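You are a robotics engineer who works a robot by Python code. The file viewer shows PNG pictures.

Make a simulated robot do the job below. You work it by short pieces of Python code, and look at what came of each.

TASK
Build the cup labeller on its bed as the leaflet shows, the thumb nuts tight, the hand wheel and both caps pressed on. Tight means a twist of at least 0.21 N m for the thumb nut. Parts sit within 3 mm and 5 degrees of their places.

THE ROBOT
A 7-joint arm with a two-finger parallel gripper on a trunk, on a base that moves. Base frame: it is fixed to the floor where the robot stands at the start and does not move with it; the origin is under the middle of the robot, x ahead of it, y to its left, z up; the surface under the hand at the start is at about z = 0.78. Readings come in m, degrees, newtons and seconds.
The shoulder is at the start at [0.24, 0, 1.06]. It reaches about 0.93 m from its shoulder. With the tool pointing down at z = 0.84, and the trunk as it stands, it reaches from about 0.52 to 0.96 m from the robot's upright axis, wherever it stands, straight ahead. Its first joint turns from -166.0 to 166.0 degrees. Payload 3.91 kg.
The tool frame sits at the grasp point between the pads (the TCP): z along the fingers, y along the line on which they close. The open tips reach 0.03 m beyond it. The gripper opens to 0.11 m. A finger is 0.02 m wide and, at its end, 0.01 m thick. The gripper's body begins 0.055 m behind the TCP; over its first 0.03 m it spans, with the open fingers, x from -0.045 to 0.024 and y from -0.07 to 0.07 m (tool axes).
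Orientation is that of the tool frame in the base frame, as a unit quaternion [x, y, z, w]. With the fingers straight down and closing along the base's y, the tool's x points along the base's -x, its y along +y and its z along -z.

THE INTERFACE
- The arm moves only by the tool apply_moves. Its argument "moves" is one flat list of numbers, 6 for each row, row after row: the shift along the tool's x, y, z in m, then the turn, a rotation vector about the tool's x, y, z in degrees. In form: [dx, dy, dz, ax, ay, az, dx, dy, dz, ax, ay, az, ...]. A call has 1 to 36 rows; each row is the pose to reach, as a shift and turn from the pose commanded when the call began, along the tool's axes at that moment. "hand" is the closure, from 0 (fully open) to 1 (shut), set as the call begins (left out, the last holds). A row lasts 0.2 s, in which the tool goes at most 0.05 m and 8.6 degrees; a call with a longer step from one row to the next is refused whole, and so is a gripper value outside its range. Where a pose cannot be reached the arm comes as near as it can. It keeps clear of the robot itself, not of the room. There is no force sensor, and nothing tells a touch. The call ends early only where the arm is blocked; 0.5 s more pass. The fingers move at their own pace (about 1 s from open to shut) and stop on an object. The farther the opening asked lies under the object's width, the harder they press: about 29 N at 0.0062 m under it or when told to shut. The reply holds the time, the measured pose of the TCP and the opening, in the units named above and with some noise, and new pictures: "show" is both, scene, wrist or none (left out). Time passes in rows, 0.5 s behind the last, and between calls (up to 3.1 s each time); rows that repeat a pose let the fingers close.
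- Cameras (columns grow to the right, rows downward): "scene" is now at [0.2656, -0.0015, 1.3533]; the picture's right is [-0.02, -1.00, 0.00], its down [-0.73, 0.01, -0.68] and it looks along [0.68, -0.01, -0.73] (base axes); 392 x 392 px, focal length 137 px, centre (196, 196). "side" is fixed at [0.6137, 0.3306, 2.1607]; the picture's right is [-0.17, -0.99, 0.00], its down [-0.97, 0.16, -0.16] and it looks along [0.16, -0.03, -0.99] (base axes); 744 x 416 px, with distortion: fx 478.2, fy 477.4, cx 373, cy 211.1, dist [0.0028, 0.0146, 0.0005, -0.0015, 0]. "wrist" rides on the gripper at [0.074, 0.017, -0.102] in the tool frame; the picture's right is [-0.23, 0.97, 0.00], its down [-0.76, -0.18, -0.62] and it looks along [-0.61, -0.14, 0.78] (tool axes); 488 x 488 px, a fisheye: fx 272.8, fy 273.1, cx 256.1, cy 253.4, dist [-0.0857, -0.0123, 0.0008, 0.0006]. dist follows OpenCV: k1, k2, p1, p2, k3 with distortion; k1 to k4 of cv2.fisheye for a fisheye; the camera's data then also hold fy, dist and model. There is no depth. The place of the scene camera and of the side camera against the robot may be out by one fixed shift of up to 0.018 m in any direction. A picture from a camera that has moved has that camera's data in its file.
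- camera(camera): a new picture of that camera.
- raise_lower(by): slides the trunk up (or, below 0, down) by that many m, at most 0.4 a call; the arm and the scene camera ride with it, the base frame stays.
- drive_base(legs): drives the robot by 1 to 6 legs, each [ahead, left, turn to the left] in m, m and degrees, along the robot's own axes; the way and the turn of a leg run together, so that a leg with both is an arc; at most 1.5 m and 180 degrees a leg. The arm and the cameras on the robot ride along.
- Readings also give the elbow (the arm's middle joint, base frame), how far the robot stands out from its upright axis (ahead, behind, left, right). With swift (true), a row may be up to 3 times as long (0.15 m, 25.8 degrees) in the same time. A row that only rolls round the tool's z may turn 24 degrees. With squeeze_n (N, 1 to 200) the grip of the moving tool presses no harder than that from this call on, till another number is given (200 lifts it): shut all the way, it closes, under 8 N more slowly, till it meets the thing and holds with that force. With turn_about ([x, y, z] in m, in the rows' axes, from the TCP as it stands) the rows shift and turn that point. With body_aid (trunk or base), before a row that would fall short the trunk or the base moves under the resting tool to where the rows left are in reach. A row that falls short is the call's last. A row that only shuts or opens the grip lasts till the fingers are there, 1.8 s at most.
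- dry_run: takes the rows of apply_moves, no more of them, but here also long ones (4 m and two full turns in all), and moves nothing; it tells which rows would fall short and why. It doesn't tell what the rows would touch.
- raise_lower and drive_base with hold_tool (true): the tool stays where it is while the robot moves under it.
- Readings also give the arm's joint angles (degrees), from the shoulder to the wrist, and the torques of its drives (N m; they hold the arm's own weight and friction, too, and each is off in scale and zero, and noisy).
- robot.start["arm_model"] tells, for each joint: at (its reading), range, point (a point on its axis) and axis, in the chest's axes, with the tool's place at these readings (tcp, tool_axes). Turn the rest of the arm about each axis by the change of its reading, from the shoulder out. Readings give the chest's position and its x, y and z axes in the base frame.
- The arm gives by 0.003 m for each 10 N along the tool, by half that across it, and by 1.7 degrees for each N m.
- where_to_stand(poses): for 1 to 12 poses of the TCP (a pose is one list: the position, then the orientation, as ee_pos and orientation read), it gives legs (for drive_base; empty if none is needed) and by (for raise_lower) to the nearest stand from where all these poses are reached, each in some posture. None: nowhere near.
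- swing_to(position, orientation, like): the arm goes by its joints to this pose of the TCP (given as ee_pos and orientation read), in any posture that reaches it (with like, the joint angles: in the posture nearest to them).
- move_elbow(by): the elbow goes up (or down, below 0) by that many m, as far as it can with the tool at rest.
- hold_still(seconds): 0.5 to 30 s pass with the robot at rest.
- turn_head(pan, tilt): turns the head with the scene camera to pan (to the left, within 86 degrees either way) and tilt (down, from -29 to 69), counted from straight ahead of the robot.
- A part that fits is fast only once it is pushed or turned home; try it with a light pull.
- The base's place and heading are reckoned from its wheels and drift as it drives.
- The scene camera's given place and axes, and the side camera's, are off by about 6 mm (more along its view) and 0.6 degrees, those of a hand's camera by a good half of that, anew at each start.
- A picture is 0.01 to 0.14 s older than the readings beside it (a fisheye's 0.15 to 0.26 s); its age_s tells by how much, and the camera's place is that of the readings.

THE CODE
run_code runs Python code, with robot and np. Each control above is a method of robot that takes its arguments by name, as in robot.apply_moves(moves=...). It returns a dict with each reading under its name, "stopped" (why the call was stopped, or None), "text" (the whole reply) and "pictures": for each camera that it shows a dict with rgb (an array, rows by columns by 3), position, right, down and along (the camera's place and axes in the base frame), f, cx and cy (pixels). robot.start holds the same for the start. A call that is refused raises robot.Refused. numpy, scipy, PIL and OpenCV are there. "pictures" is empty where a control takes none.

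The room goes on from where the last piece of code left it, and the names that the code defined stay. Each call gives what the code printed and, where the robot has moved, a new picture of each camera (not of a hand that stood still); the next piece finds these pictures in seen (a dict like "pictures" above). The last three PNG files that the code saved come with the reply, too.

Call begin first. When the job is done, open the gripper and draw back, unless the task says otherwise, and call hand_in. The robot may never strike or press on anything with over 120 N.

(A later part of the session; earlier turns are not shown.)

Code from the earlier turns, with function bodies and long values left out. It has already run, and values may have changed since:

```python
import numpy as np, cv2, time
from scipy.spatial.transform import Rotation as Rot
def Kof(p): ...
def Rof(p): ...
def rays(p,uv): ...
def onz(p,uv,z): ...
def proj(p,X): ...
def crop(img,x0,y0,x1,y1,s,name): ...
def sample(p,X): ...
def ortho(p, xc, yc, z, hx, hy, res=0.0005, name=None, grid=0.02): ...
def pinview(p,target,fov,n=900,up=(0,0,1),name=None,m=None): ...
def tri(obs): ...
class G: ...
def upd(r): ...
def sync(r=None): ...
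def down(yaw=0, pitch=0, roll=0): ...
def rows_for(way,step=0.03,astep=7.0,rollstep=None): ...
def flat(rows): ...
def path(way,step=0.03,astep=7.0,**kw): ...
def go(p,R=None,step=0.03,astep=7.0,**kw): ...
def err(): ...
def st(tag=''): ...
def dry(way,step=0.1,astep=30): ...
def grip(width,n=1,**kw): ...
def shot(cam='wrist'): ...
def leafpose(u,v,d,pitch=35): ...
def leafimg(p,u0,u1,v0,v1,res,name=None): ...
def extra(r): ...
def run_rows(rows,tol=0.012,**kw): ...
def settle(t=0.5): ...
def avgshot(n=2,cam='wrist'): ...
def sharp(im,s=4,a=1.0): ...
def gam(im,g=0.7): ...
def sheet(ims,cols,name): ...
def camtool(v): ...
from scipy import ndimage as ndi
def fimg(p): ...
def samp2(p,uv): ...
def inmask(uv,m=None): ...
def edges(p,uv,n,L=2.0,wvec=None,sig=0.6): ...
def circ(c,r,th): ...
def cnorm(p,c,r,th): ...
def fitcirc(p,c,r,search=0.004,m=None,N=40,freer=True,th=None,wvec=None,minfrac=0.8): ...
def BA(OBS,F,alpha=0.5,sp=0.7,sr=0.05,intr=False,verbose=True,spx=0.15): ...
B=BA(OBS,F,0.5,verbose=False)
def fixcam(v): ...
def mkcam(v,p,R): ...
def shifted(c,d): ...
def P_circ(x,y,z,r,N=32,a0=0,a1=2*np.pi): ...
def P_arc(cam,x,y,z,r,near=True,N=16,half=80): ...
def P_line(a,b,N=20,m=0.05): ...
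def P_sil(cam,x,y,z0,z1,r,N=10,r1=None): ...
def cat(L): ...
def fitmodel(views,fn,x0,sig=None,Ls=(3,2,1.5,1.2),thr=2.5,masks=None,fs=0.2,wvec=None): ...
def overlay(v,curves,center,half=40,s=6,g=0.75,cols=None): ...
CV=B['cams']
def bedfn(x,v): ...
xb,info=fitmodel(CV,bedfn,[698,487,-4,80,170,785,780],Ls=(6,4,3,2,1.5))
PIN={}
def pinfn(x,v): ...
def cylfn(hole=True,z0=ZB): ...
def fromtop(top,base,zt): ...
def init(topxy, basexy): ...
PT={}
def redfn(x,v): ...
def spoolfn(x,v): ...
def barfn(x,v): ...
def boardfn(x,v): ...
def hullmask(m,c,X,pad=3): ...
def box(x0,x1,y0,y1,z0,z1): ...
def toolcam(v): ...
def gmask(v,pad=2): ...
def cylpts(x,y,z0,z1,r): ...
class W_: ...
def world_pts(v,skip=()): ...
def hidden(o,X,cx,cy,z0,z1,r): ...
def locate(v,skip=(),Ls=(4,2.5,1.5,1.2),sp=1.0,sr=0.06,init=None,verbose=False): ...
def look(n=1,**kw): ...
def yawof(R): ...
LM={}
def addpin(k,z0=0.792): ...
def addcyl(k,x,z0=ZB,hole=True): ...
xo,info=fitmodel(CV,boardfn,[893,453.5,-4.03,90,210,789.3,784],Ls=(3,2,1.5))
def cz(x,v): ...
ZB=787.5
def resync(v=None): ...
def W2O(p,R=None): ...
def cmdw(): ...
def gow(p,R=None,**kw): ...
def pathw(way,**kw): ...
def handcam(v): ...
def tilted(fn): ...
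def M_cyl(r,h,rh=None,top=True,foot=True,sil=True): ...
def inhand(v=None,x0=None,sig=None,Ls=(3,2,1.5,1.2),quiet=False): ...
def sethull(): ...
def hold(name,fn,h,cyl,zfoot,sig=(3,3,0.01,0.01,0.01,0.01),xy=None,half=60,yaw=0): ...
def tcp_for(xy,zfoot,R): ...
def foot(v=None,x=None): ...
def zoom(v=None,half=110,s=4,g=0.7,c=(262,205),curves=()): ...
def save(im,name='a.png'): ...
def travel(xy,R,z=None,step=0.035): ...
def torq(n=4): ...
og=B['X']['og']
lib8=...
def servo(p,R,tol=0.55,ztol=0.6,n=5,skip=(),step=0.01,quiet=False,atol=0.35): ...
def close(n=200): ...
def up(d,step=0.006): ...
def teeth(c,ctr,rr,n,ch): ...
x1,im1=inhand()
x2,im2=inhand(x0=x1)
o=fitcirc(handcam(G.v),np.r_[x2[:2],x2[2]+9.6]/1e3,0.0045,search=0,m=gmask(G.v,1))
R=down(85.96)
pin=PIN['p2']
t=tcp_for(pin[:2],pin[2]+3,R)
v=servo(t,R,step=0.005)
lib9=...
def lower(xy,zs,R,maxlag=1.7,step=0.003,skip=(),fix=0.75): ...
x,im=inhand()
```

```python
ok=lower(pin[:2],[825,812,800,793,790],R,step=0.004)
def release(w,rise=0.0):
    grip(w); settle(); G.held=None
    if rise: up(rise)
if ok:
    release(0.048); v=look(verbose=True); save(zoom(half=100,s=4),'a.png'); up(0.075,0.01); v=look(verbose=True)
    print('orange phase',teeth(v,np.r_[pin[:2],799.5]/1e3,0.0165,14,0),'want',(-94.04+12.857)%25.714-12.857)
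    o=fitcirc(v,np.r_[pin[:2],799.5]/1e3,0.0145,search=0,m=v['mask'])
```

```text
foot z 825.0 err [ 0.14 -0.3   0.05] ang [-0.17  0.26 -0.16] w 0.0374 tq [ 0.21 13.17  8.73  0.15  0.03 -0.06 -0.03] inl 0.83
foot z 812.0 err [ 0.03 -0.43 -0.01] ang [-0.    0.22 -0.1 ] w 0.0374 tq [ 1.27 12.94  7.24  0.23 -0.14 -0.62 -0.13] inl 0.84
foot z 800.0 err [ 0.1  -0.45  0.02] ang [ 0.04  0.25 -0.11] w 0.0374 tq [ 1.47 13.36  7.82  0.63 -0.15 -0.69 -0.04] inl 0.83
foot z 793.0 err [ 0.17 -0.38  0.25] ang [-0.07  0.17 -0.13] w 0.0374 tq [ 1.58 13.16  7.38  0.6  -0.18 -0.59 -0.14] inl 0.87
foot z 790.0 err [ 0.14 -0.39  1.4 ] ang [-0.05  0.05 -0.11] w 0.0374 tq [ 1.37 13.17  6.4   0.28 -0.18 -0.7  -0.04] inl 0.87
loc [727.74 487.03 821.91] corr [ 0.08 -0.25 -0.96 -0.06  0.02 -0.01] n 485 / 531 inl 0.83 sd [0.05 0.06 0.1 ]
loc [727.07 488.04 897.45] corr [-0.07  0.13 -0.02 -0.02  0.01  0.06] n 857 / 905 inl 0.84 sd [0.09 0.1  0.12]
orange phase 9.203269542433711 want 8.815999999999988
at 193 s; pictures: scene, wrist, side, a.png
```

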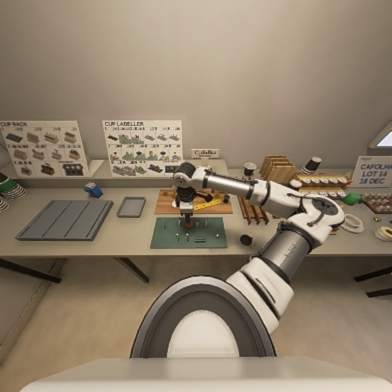

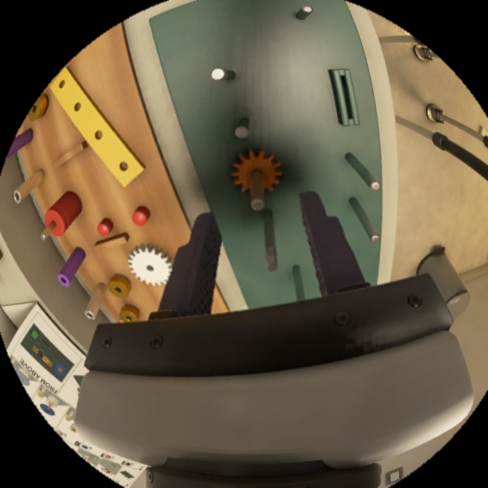

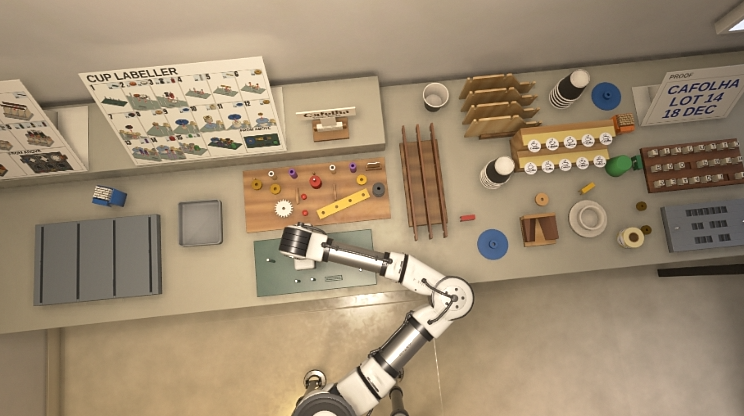

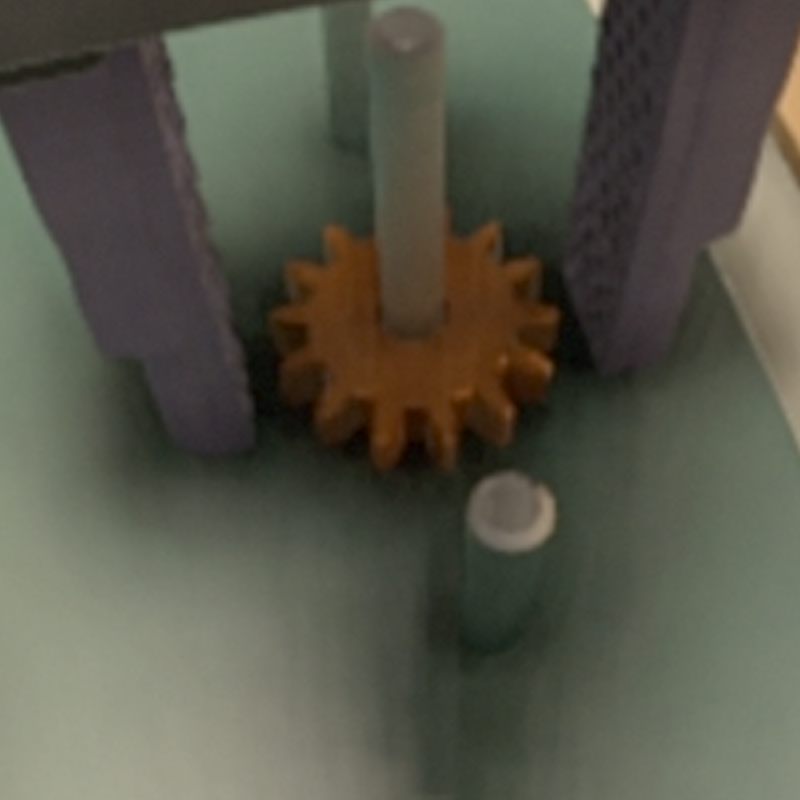

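```python
ZBED=791.3
def approach(xy,R,ztcp,w,pre=0.022,z=None):
    travel(np.array(xy)/1e3,R,z=z); grip(w)
    servo([xy[0]/1e3,xy[1]/1e3,ztcp+pre],R,step=0.02,tol=1,ztol=1,atol=0.5)
    return servo([xy[0]/1e3,xy[1]/1e3,ztcp],R,step=0.008)
addpin('p2',0.803); LM['og']=dict(cyl=[(PIN['p2'][0]/1e3,PIN['p2'][1]/1e3,0.79,0.801,0.0195)])
wg=B['X']['wg']*1e3; R=down(76.45)
approach(wg[:2],R,0.8195,0.064)
del LM['wg']
close(25); look(verbose=True)
hold('wg',M_cyl(22,9.6,4.55,top=False,foot=False,sil=False),9.6,[(0,10,27.5)],ZB,xy=wg[:2])
x1,im1=inhand()
up(0.02); look(verbose=True); x2,im2=inhand(x0=x1); G.held['x']=x2; sethull()
print('tooth phase in hand',teeth(handcam(G.v),np.r_[x2[:2],x2[2]+9.6]/1e3,0.024,20,2))
R=down(85.96); pin=PIN['p3']
t=tcp_for(pin[:2],pin[2]+3,R)
travel(t[:2],R)
servo(t+[0,0,0.04],R,step=0.015,tol=1,ztol=1)
v=servo(t,R,step=0.008); x,im=inhand(); print('foot',foot(),'pin',pin[:3])
sheet([im1,im2,zoom(half=100,s=3,curves=[pinfn(pin,v)])],3,'a.png')
```

```text
servo it 1 err [-0.22  0.01  0.37] ang [-0.16  0.01 -0.29] inl 0.81 n 417 sd [0.07 0.06 0.1 ]
servo it 0 err [ 0.05  0.49 -0.16] ang [-0.24  0.05 -0.3 ] inl 0.80 n 363 sd [0.07 0.05 0.11]
closed w 0.0527 []
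loc [866.78 552.26 819.38] corr [-0.65 -0.6  -0.08 -0.03  0.    0.05] n 346 / 388 inl 0.81 sd [0.07 0.05 0.12]
expected in hand [ -0.37  -0.12 -31.88]
inhand [ -0.4   -0.42 -31.88  -0.    -0.     0.  ] n 25 inl 0.68 w 0.0527
loc [866.58 552.86 838.77] corr [-1.05 -0.42  0.12 -0.04  0.    0.02] n 385 / 435 inl 0.79 sd [0.07 0.06 0.1 ]
inhand [ -0.44  -0.7  -31.88  -0.    -0.     0.  ] n 25 inl 0.60 w 0.0527
tooth phase in hand 8.710853958255417
servo it 1 err [0.07 0.09 0.4 ] ang [ 0.05 -0.1  -0.17] inl 0.86 n 874 sd [0.11 0.11 0.13]
servo it 1 err [ 0.3   0.18 -0.08] ang [-0.   -0.05 -0.15] inl 0.85 n 669 sd [0.08 0.08 0.11]
inhand [ -0.49  -0.04 -31.88  -0.     0.     0.  ] n 28 inl 0.71 w 0.0527
foot [724.9006 446.0188 832.8004] pin [724.5781 445.8434 829.8793]
at 212 s; pictures: scene, wrist, side, a.png
```

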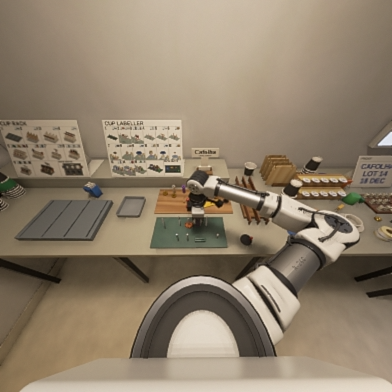

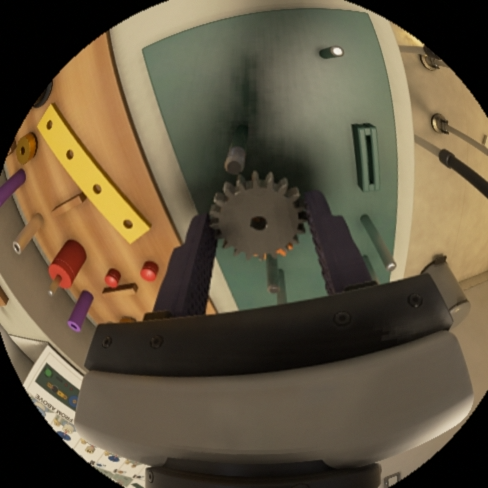

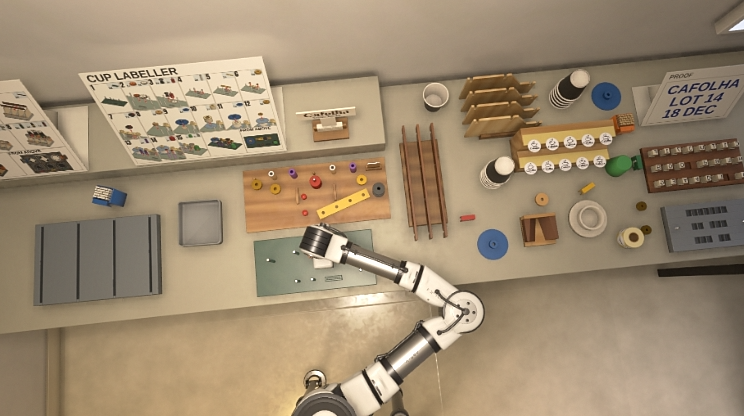

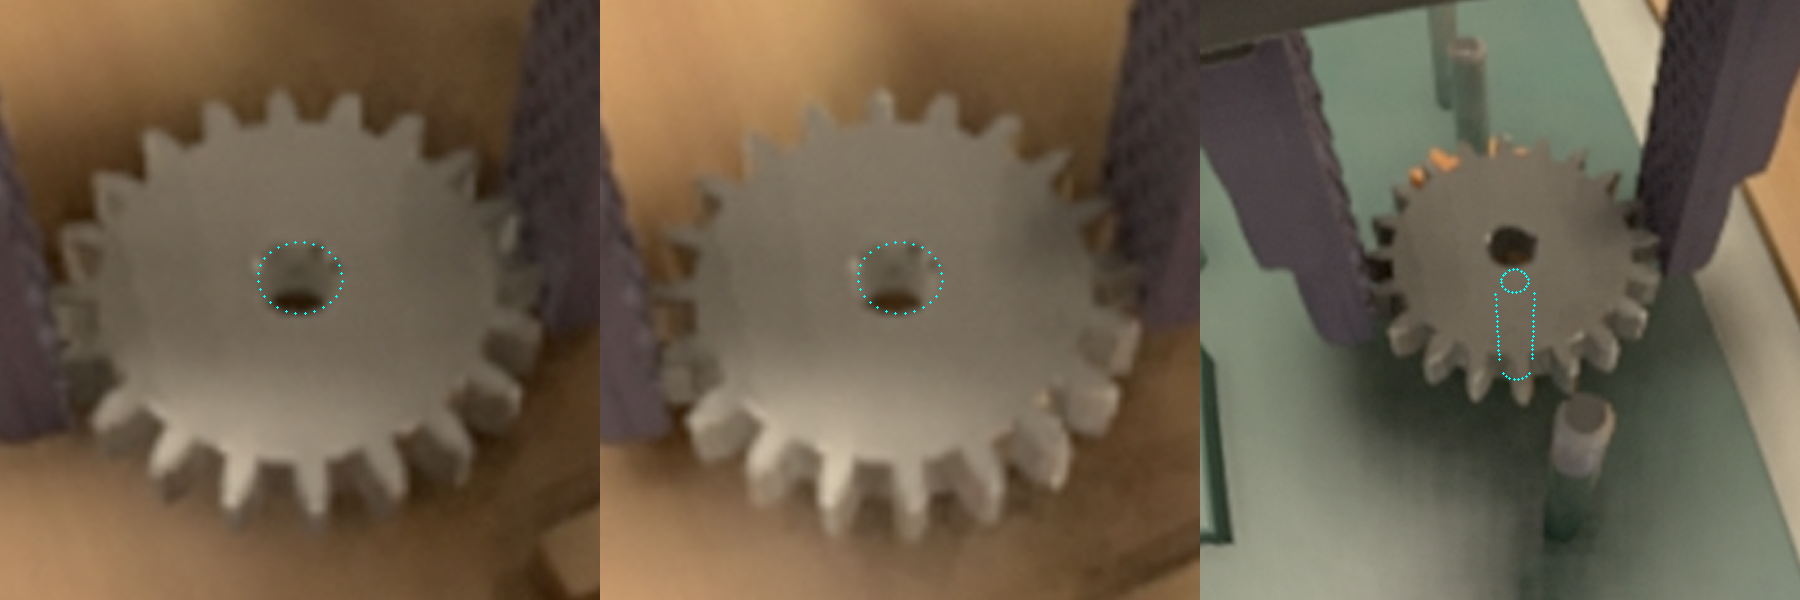

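```python
G.held['x'][:2]=[-0.42,0.0]
t=tcp_for(pin[:2],pin[2]+3,R); servo(t,R)
ok=lower(pin[:2],[pin[2],pin[2]-3,pin[2]-7,pin[2]-14,804,800,797,794,ZBED],R)
im=zoom(half=100,s=3)
if ok:
    release(0.063); v=look(verbose=True); im2=zoom(half=100,s=3); up(0.075,0.01); v=look(verbose=True)
    sheet([im,im2,overlay(v,[],[0.726,0.465,0.80],half=60,s=5)],3,'a.png')
else: save(im)
```

```text
servo it 0 err [ 0.49  0.2  -0.23] ang [-0.   -0.09 -0.15] inl 0.87 n 663 sd [0.08 0.08 0.11]
foot z 829.9 err [ 0.57  0.15 -0.2 ] ang [ 0.05 -0.03 -0.15] w 0.0527 tq [ 0.59 13.07  8.74  0.23 -0.03 -0.06 -0.03] inl 0.86
foot z 826.9 err [0.55 0.11 0.1 ] ang [ 0.03 -0.07 -0.16] w 0.0527 tq [ 0.13 12.9   8.21  0.34 -0.06 -0.02 -0.11] inl 0.85
foot z 822.9 err [0.59 0.08 0.3 ] ang [ 0.05 -0.07 -0.15] w 0.0527 tq [ 0.23 12.53  8.38  0.24 -0.06 -0.05 -0.08] inl 0.87
foot z 815.9 err [0.44 0.12 0.87] ang [ 0.01 -0.09 -0.16] w 0.0527 tq [ 0.36 12.54  7.99  0.59  0.01 -0.08 -0.07] inl 0.86
foot z 804.0 err [ 0.39 -0.29  0.37] ang [-0.   -0.03 -0.15] w 0.0527 tq [ 0.23 12.92  8.16  0.88  0.03 -0.04 -0.11] inl 0.87
foot z 800.0 err [ 0.53 -0.33  0.32] ang [-0.03 -0.05 -0.16] w 0.0527 tq [ 0.49 12.61  8.15  1.12 -0.08 -0.02 -0.05] inl 0.90
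foot z 797.0 err [ 0.56 -0.38  0.24] ang [ 0.05 -0.05 -0.15] w 0.0527 tq [ 0.33 12.69  8.36  1.26 -0.11 -0.06 -0.07] inl 0.88
foot z 794.0 err [ 0.53 -0.38  0.54] ang [ 0.01 -0.02 -0.15] w 0.0527 tq [ 0.39 12.81  8.21  1.15 -0.02 -0.05 -0.08] inl 0.88
foot z 791.3 err [0.48 0.53 0.24] ang [-0.06 -0.01 -0.15] w 0.0527 tq [ 0.48 12.77  8.58  0.93 -0.05  0.1  -0.1 ] inl 0.91
loc [725.1  446.8  823.42] corr [ 1.11  0.39  0.28 -0.05  0.01  0.04] n 450 / 495 inl 0.90 sd [0.06 0.06 0.1 ]
loc [724.48 446.85 897.38] corr [-0.39  1.04  0.19 -0.05  0.01  0.04] n 832 / 866 inl 0.85 sd [0.1  0.11 0.13]
at 228 s; pictures: scene, wrist, side, a.png
```

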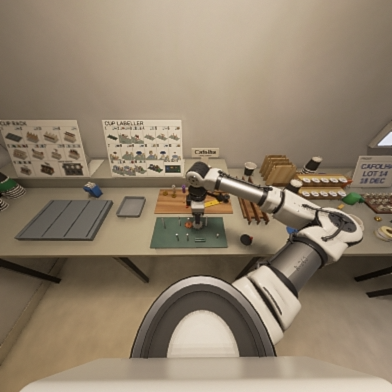

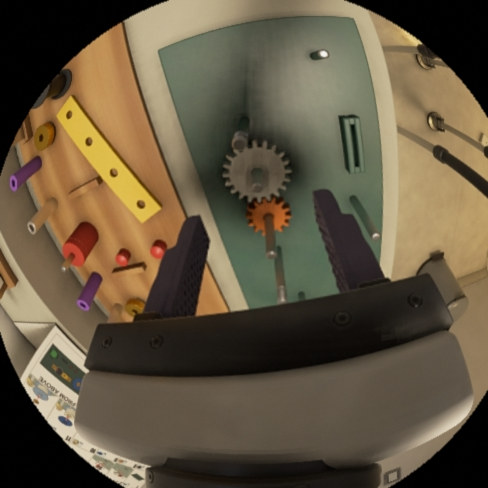

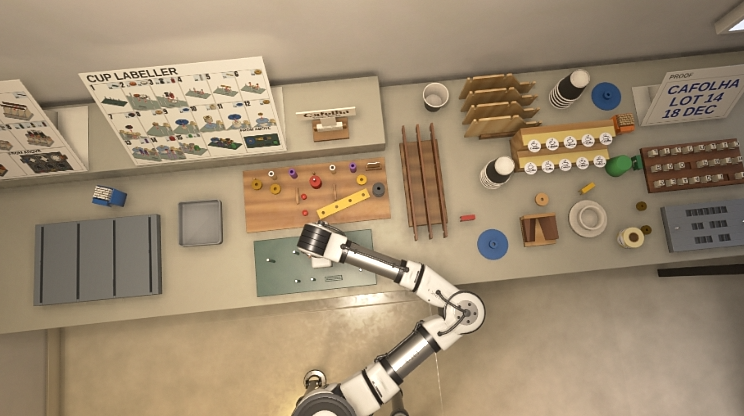

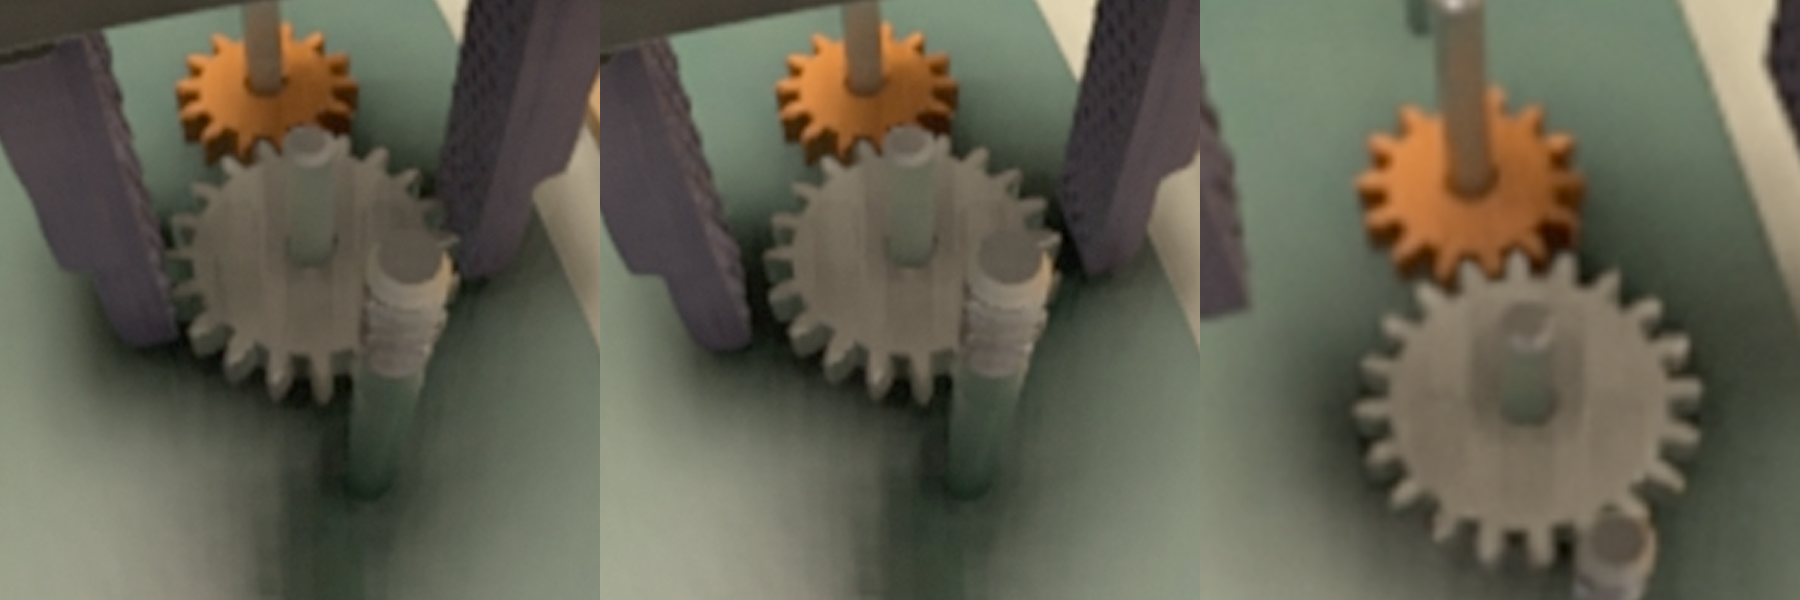

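```python
addpin('p3',0.803); LM['wg']=dict(cyl=[(PIN['p3'][0]/1e3,PIN['p3'][1]/1e3,0.79,0.801,0.027)])
sp=PT['spool']; R=down(85.96)
approach(sp[:2],R,0.8188,0.048,pre=0.045)
im0=zoom(half=100,s=3)
del LM['spool']
close(25); look(verbose=True)
def M_spool(cam): return cat([P_arc(cam,0,0,0.040,0.0176,False,20,85),P_circ(0,0,0.040,0.0044,24),P_arc(cam,0,0,0,0.0178,True,16,70)])
hold('spool',M_spool,40,[(0,40,18)],ZB,xy=sp[:2],sig=(3,0.3,0.01,0.3,1.5,0.01))
x1,im1=inhand()
up(0.02); look(verbose=True); x2,im2=inhand(x0=x1); G.held['x']=x2; sethull()
sheet([im0,im1,im2],3,'a.png')
```

```text
servo it 0 err [0.61 0.62 0.05] ang [ 0.13  0.09 -0.2 ] inl 0.75 n 223 sd [0.13 0.18 0.25]
servo it 1 err [-0.46 -0.47 -0.44] ang [ 0.17  0.07 -0.18] inl 0.72 n 134 sd [0.11 0.16 0.19]
closed w 0.035 []
loc [870.36 272.36 818.25] corr [-0.94  0.75 -0.1  -0.01  0.01 -0.05] n 101 / 151 inl 0.84 sd [0.15 0.16 0.22]
expected in hand [  0.41  -0.5  -30.76]
inhand [  0.31   0.21 -30.76   0.02  -0.33   0.  ] n 53 inl 0.64 w 0.035
loc [870.19 269.43 838.35] corr [-1.86 -1.28 -0.15  0.01  0.02  0.02] n 79 / 126 inl 0.71 sd [0.19 0.15 0.29]
inhand [  2.08  -0.47 -30.76  -0.62  -2.38   0.  ] n 43 inl 0.60 w 0.035
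at 240 s; pictures: scene, wrist, side, a.png
```

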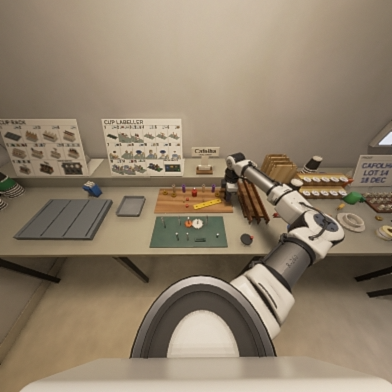

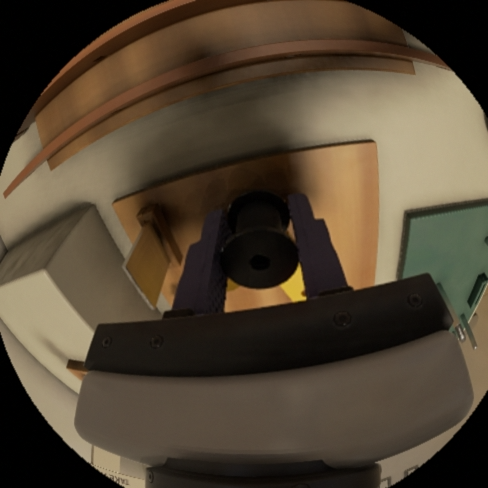

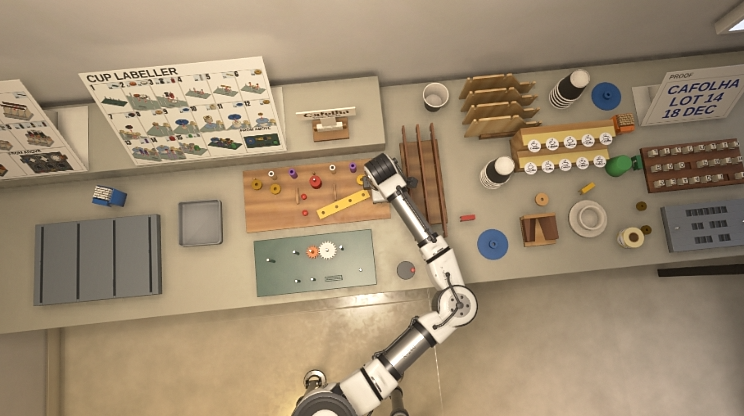

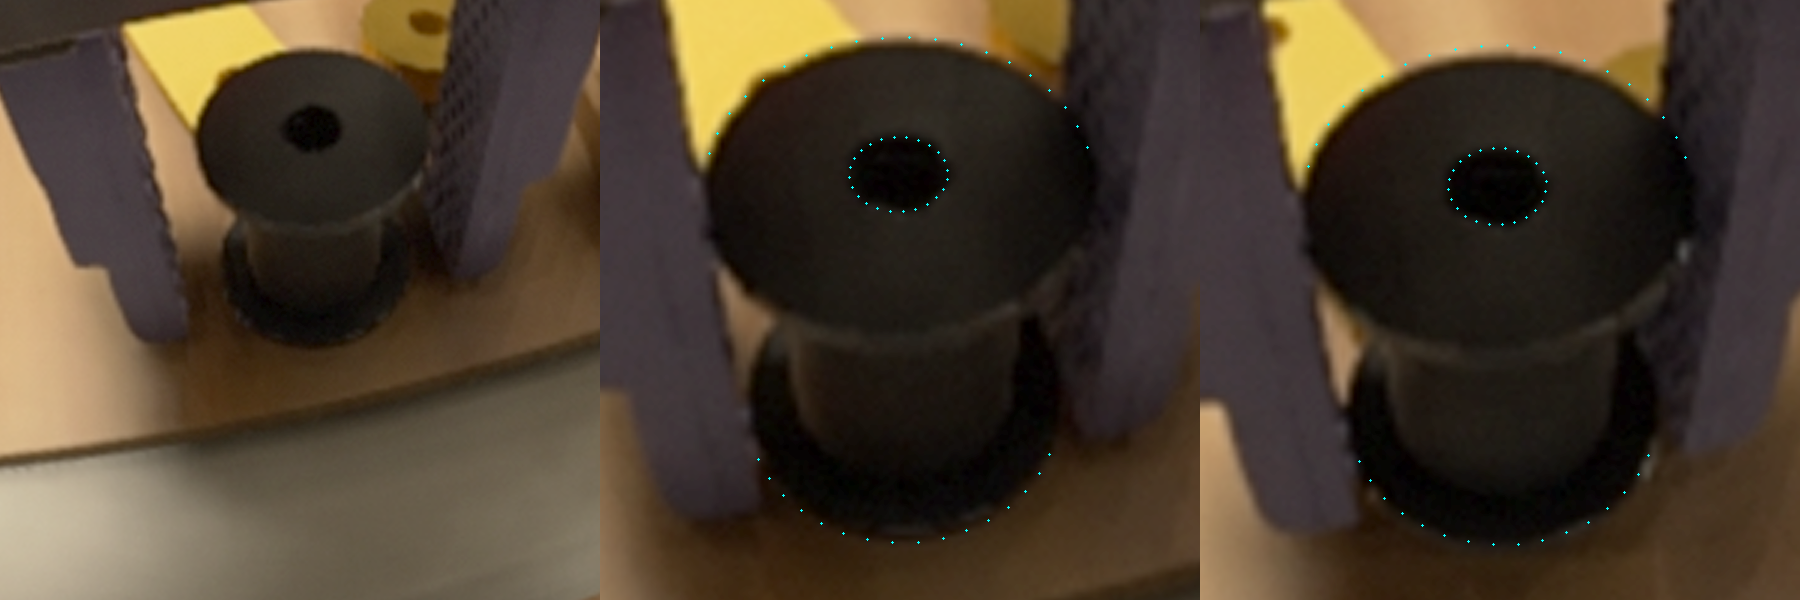

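```python
lib10 = r'''
G.gamma=2.2
def edges(p,uv,n,L=2.0,wvec=None,sig=0.6):
    s=np.arange(-L-2.5,L+2.5001,0.25)
    c=np.clip(samp2(p,uv[:,None,:]+s[None,:,None]*n[:,None,:]),0,255)
    g=ndi.gaussian_filter1d(c,sig*4,axis=1,order=1,mode='nearest')*4
    m=np.linalg.norm(g,axis=2) if wvec is None else g@np.asarray(wvec,float)
    k=m[:,10:-10].argmax(1)+10; i=np.arange(len(k))
    b=m[i,k]; ok=(b>=m[i,k-1])&(b>=m[i,k+1])
    gl=ndi.gaussian_filter1d((c/255)**G.gamma,sig*4,axis=1,order=1,mode='nearest')
    d=gl[i,k]; ml=(gl*d[:,None,:]).sum(2)
    J=k[:,None]+np.arange(-4,5)[None]; k2=J[i,ml[i[:,None],J].argmax(1)]
    a,bb,c_=ml[i,k2-1],ml[i,k2],ml[i,k2+1]; den=a-2*bb+c_
    dd=np.where(den<0,0.5*(a-c_)/np.where(den<0,den,-1),0)
    return s[k2]+0.25*np.clip(dd,-1,1),np.where(ok,b,0)
'''
open('lib10.py','w').write(lib10); exec(lib10)
for gm in (1.0,1.6,2.2,2.8):
    G.gamma=gm
    x,info=fitmodel(CV,bedfn,xb,Ls=(2,1.5)); print(gm,'bed',x.round(2),round(info['med'],3))
    x,info=fitmodel(CV,barfn,PT['bar'],Ls=(2,1.5)); print('   bar',x.round(2),round(info['med'],3))
    x,info=fitmodel(CV,spoolfn,PT['spool'],Ls=(2,1.5)); print('   spool',x.round(2),round(info['med'],3))
    x,info=fitmodel(CV,cylfn(True,ZB),PT['pu1'],Ls=(2,1.5)); print('   pu1',x.round(2),round(info['med'],3))
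    x,info=fitmodel(CV,pinfn,PIN['p2'],Ls=(2,1.5)); print('   p2',x.round(2),round(info['med'],3))
```

```text
1.0 bed [697.49 487.93  -4.04  79.97 169.81 789.89 783.96] 0.146
   bar [851.39 379.88  14.74  79.05  14.05 793.48  63.41  21.5  -21.44 -63.36   4.44] 0.097
   spool [870.93 272.62 827.29  17.5    4.24  11.27  17.55] 0.145
   pu1 [959.61 507.87 837.08   9.22   4.13] 0.167
   p2 [727.59 488.68 851.11   3.81   2.62] 0.207
1.6 bed [697.5  487.93  -4.04  80.   169.82 790.06 783.61] 0.143
   bar [851.38 379.88  14.74  78.95  13.97 793.51  63.42  21.5  -21.44 -63.37   4.58] 0.084
   spool [870.96 272.64 827.27  17.69   4.54  11.65  17.78] 0.128
   pu1 [959.5  507.83 837.15   9.24   4.39] 0.123
   p2 [727.59 488.68 851.18   3.9    2.52] 0.187
2.2 bed [697.52 487.93  -4.04  80.04 169.85 790.21 783.28] 0.145
   bar [851.37 379.88  14.74  78.86  13.9  793.54  63.43  21.49 -21.44 -63.37   4.7 ] 0.077
   spool [870.98 272.65 827.25  17.85   4.75  11.97  17.99] 0.123
   pu1 [959.39 507.81 837.23   9.26   4.57] 0.127
   p2 [727.59 488.67 851.22   3.98   2.43] 0.185
2.8 bed [697.53 487.93  -4.04  80.09 169.89 790.33 782.99] 0.148
   bar [851.37 379.88  14.74  78.78  13.83 793.57  63.44  21.49 -21.44 -63.37   4.81] 0.078
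   spool [870.98 272.67 827.27  17.96   4.9   12.14  18.16] 0.116
   pu1 [959.29 507.79 837.31   9.28   4.71] 0.159
   p2 [727.58 488.68 851.21   4.06   2.36] 0.181
at 240 s; pictures: none, as the robot has not moved
```

```python
G.gamma=2.2; ZB=787.2; ZBED=791.0
xb,_=fitmodel(CV,bedfn,xb,Ls=(2,1.5)); xo,_=fitmodel(CV,bedfn,xo,Ls=(2,1.5)); print(xb.round(2),xo.round(2))
for k in PIN:
    PIN[k],_=fitmodel(CV,pinfn,PIN[k],Ls=(2,1.5)); addpin(k,0.803 if k in('p2','p3') else 0.792); print(k,PIN[k].round(2))
for k in ('sp1','sp2','pu1','pu2','nut1','nut2','nut3'):
    PT[k],info=fitmodel(CV,cylfn(True,ZB),PT[k],Ls=(2,1.5,1.2)); addcyl(k,PT[k],ZB); print(k,PT[k].round(2),round(info['inl'],2))
for k in ('cap1','cap2'):
    PT[k],info=fitmodel(CV,cylfn(False,ZB),PT[k],Ls=(2,1.5,1.2)); addcyl(k,PT[k],ZB,False); print(k,PT[k].round(2),round(info['inl'],2))
x,info=fitmodel(CV,redfn,PT['red'],Ls=(2,1.5,1.2)); PT['red']=x; print(x.round(2),info['inl']); LM['red']['fn']=lambda v,x=x:redfn(x,v)
x,info=fitmodel(CV,barfn,PT['bar'],Ls=(2,1.5)); PT['bar']=x; LM['bar']=dict(fn=lambda v,x=x:barfn(x,v))
def M_spool(cam): return cat([P_arc(cam,0,0,0.040,0.0179,False,20,85),P_circ(0,0,0.040,0.0047,24),P_arc(cam,0,0,0,0.018,True,16,70)])
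G.held['fn']=M_spool; G.held['x']=np.array([0.4,0,-31.05,0,0,0]); sethull()
up(0.09,0.02)
travel([0.80,0.40],down(85.96)); look(verbose=True); x1,im1=inhand(sig=(3,0.3,0.3,0.3,1.5,0.01))
R=down(85.96); pin=PIN['p2']
t=tcp_for(pin[:2],pin[2]+3,R); travel(t[:2],R)
servo(t+[0,0,0.02],R,step=0.015,tol=1,ztol=1); x2,im2=inhand(sig=(3,0.3,0.3,0.3,1.5,0.01))
sheet([im1,im2],2,'a.png')
```

```text
[697.52 487.93  -4.04  80.04 169.85 790.21 783.28] [893.33 453.58  -4.04  92.16 210.16 786.6  780.93]
reel [720.54 601.57 874.36   3.95   2.91]
p1 [730.53 530.6  864.46   3.97   2.88]
p2 [727.59 488.67 851.22   3.98   2.43]
p3 [724.57 445.84 829.95   3.99   2.39]
p4 [721.59 403.95 864.19   3.95   2.89]
f1 [653.01 539.09 849.7    3.92   2.31]
f2 [650.01 496.23 850.11   3.95   2.49]
cone [653.81 362.76 818.95   3.96   2.17]
sp1 [963.66 565.68 838.06   7.83   4.54] 0.85
sp2 [951.24 392.29 838.2    7.8    4.54] 0.82
pu1 [959.46 507.82 837.16   9.23   4.58] 0.9
pu2 [947.15 334.47 837.13   9.26   4.54] 0.9
nut1 [949.62 618.65 800.77  15.12   4.56] 0.74
nut2 [927.48 567.14 801.05  14.69   4.61] 0.66
nut3 [910.79 315.63 801.12  14.99   4.47] 0.72
cap1 [843.22 493.31 800.12   7.74   4.3 ] 0.64
cap2 [891.59 489.11 799.69   7.85   4.3 ] 0.7
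[924.15 447.66 827.24  15.93 849.32   3.89] 0.7877394636015326
loc [800.45 398.47 949.02] corr [-0.38  1.13 -0.35 -0.04 -0.01  0.09] n 777 / 811 inl 0.86 sd [0.14 0.15 0.12]
inhand [  0.88  -0.04 -31.49  -0.19  -0.01   0.  ] n 52 inl 0.79 w 0.035
servo it 1 err [ 0.45 -0.01  0.11] ang [ 0.1   0.12 -0.12] inl 0.82 n 813 sd [0.1  0.1  0.13]
inhand [  0.97   0.04 -31.47  -0.05  -0.22  -0.  ] n 49 inl 0.84 w 0.035
at 247 s; pictures: scene, wrist, side, a.png
```

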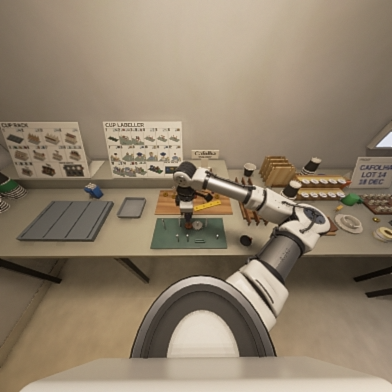

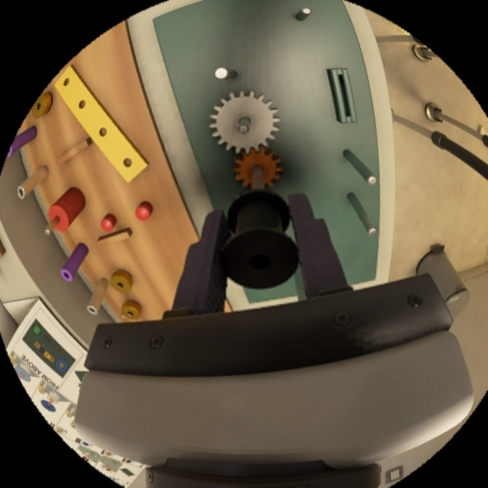

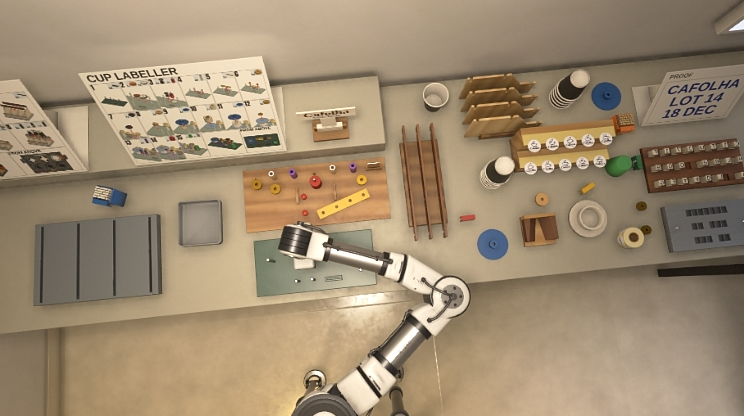

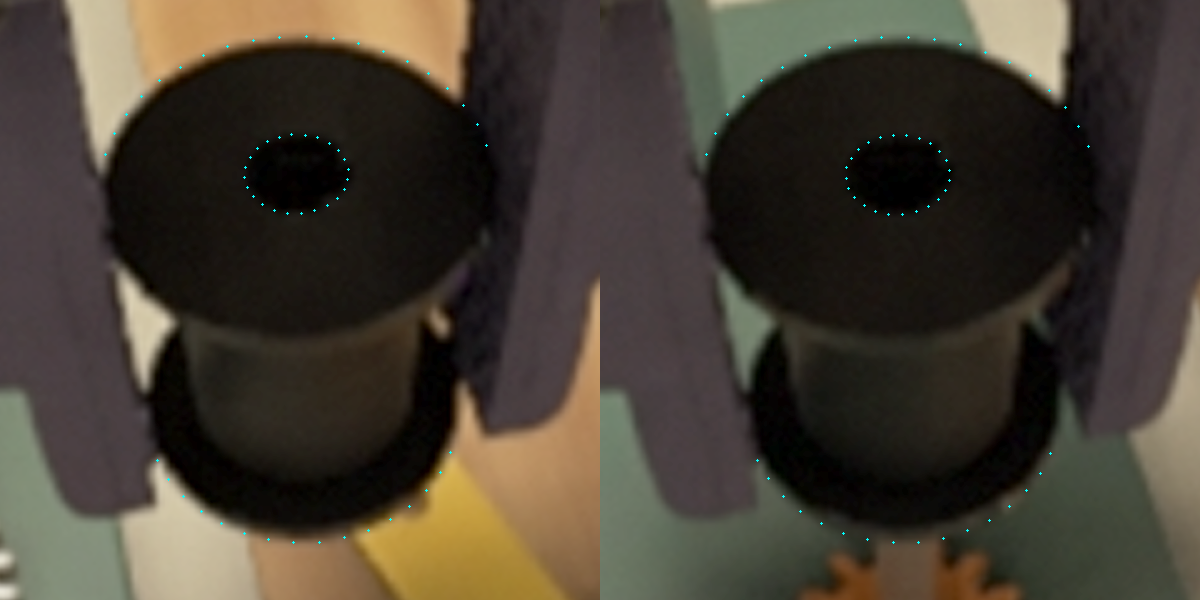

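```python
G.held['x']=np.array([0.8,0,-31.3,0,0,0])
t=tcp_for(pin[:2],pin[2]+3,R); servo(t,R,step=0.006)
ok=lower(pin[:2],[pin[2],pin[2]-3,pin[2]-7,pin[2]-14,828,818,808,804,801.2],R)
im=zoom(half=100,s=3)
if ok:
    release(0.045); v=look(verbose=True); im2=zoom(half=100,s=3); up(0.075,0.01); v=look(verbose=True)
    sheet([im,im2,overlay(v,[],[0.726,0.465,0.82],half=60,s=5)],3,'a.png')
else: save(im)
```

```text
servo it 0 err [-0.06 -0.24  0.53] ang [-0.09 -0.   -0.11] inl 0.83 n 716 sd [0.09 0.09 0.12]
foot z 851.2 err [0.65 0.28 0.3 ] ang [-0.1   0.02 -0.11] w 0.035 tq [ 0.42 12.54  8.13  0.11 -0.02 -0.08 -0.09] inl 0.81
foot z 848.2 err [0.54 0.2  0.61] ang [-0.05 -0.02 -0.11] w 0.035 tq [ 0.89 12.72  8.24  0.19 -0.09 -0.03 -0.05] inl 0.84
foot z 844.2 err [0.68 0.24 0.68] ang [-0.08  0.04 -0.11] w 0.035 tq [ 0.57 12.77  8.49  0.61 -0.09  0.   -0.05] inl 0.81
foot z 837.2 err [-0.53  0.45 -0.03] ang [-0.12  0.01 -0.13] w 0.035 tq [ 0.21 13.01  8.07  0.69  0.01 -0.09 -0.05] inl 0.79
foot z 828.0 err [0.6  0.36 0.55] ang [-0.11  0.01 -0.16] w 0.035 tq [ 0.75 12.56  8.29  0.76 -0.1  -0.1  -0.15] inl 0.79
foot z 818.0 err [ 0.28 -0.08  0.79] ang [-0.12 -0.01 -0.13] w 0.035 tq [ 0.64 13.44  7.9   0.83 -0.07 -0.08  0.  ] inl 0.82
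foot z 808.0 err [0.63 0.32 0.94] ang [-0.1  -0.01 -0.13] w 0.035 tq [ 0.15 12.38  8.27  1.09 -0.08 -0.04 -0.06] inl 0.81
foot z 804.0 err [0.65 0.33 0.89] ang [-0.13  0.02 -0.13] w 0.035 tq [ 0.66 12.92  8.5   1.22 -0.12  0.   -0.12] inl 0.84
foot z 801.2 err [0.67 0.36 1.17] ang [-0.11  0.02 -0.15] w 0.035 tq [ 0.18 12.72  8.1   1.02 -0.11 -0.1  -0.12] inl 0.83
loc [728.2  488.22 833.68] corr [ 0.69  0.15  0.61 -0.01 -0.06  0.07] n 492 / 560 inl 0.81 sd [0.06 0.07 0.11]
loc [728.22 487.72 907.19] corr [ 0.19 -0.09  0.5   0.03  0.01  0.1 ] n 871 / 943 inl 0.84 sd [0.09 0.11 0.13]
at 265 s; pictures: scene, wrist, side, a.png
```

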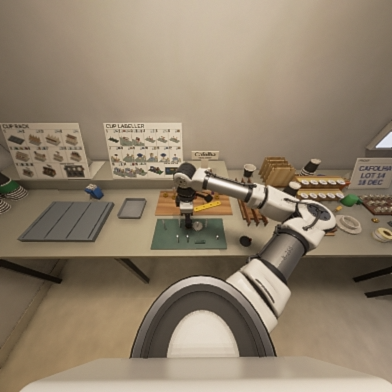

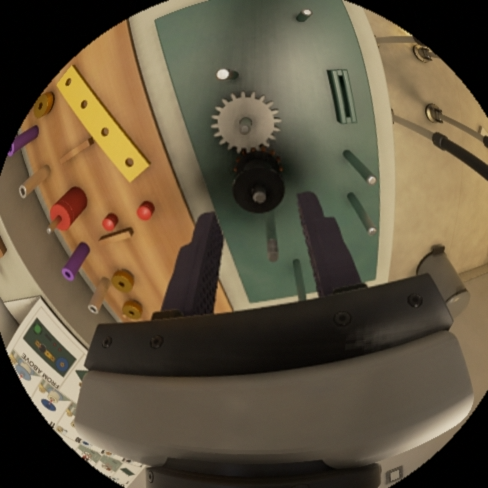

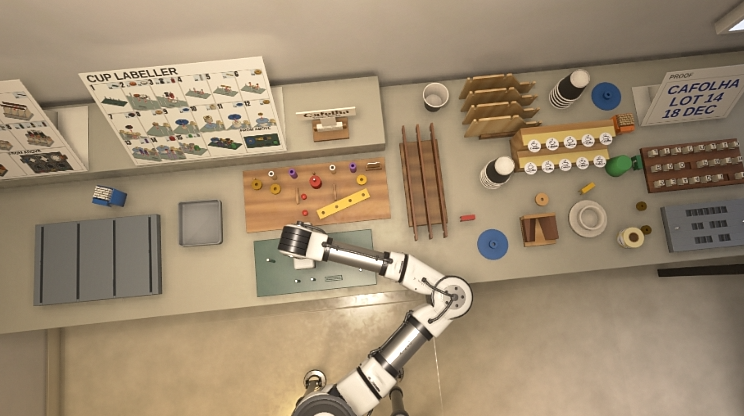

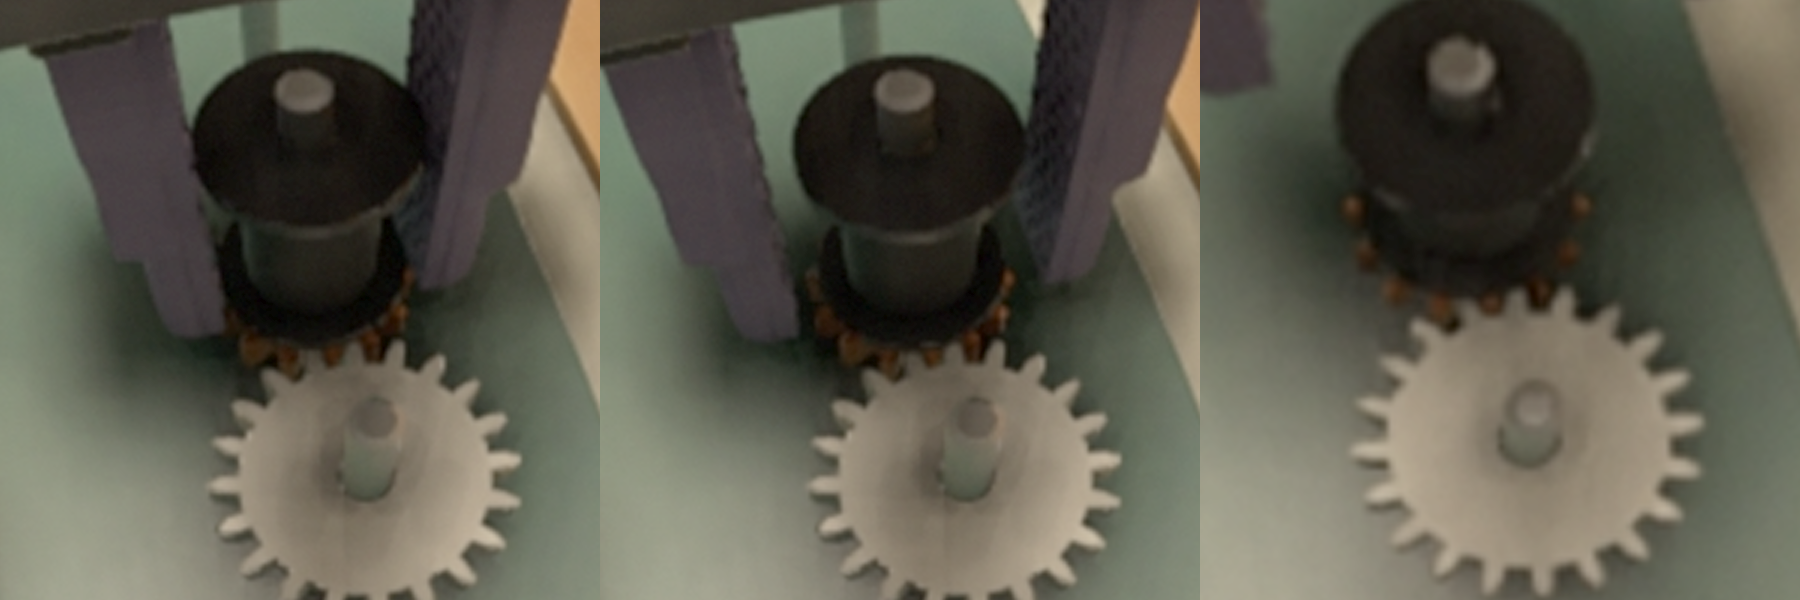

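```python
addpin('p2',0.843); LM['spool']=dict(cyl=[(PIN['p2'][0]/1e3,PIN['p2'][1]/1e3,0.80,0.841,0.018)])
rd=PT['red']; R=down(-4)
approach(rd[:2],R,0.828,0.044,pre=0.042)
im0=zoom(half=100,s=3)
del LM['red']
close(25); look(verbose=True)
def M_red(cam): return cat([P_sil(cam,0,0,0.001,0.039,0.016,8),P_circ(0,0,0.040,0.016,32),P_arc(cam,0,0,0,0.016,True,16,70),P_sil(cam,0,0,0.042,0.059,0.004,8)])
hold('red',M_red,50,[(0,40,16.5),(40,62,4.5)],ZB,xy=rd[:2],sig=(3,0.3,0.2,0.3,1.5,0.01),half=70)
x1,im1=inhand()
up(0.02); up(0.07,0.02); look(verbose=True); x2,im2=inhand()
R=down(85.96); pin=PIN['p3']
t=tcp_for(pin[:2],pin[2]+3,R); travel(t[:2],R)
servo(t+[0,0,0.045],R,step=0.015,tol=1,ztol=1); x3,im3=inhand()
sheet([im1,im2,im3],3,'a.png')
```

```text
servo it 1 err [ 0.49 -0.36  0.36] ang [ 0.02 -0.17 -0.22] inl 0.83 n 767 sd [0.08 0.06 0.06]
servo it 2 err [-0.06  0.46 -0.05] ang [ 0.03 -0.09 -0.21] inl 0.81 n 639 sd [0.05 0.04 0.06]
closed w 0.031 []
loc [924.37 447.95 828.1 ] corr [-0.72  0.38 -0.14 -0.03  0.07 -0.03] n 588 / 618 inl 0.82 sd [0.05 0.05 0.06]
expected in hand [ -0.06  -0.34 -40.9 ]
inhand [  0.9   -0.28 -42.35  -0.52  -0.32  -0.  ] n 50 inl 0.82 w 0.031
loc [925.35 447.47 917.04] corr [-0.08 -0.49 -0.05 -0.    0.02 -0.04] n 732 / 816 inl 0.85 sd [0.13 0.11 0.08]
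inhand [  0.76  -0.35 -41.96  -0.52  -0.29   0.  ] n 51 inl 0.73 w 0.031
servo it 1 err [0.54 0.09 0.47] ang [-0.01  0.02  0.11] inl 0.85 n 866 sd [0.11 0.12 0.14]
inhand [  0.36  -0.17 -40.93  -0.41   0.01   0.  ] n 43 inl 0.74 w 0.031
at 287 s; pictures: scene, wrist, side, a.png
```

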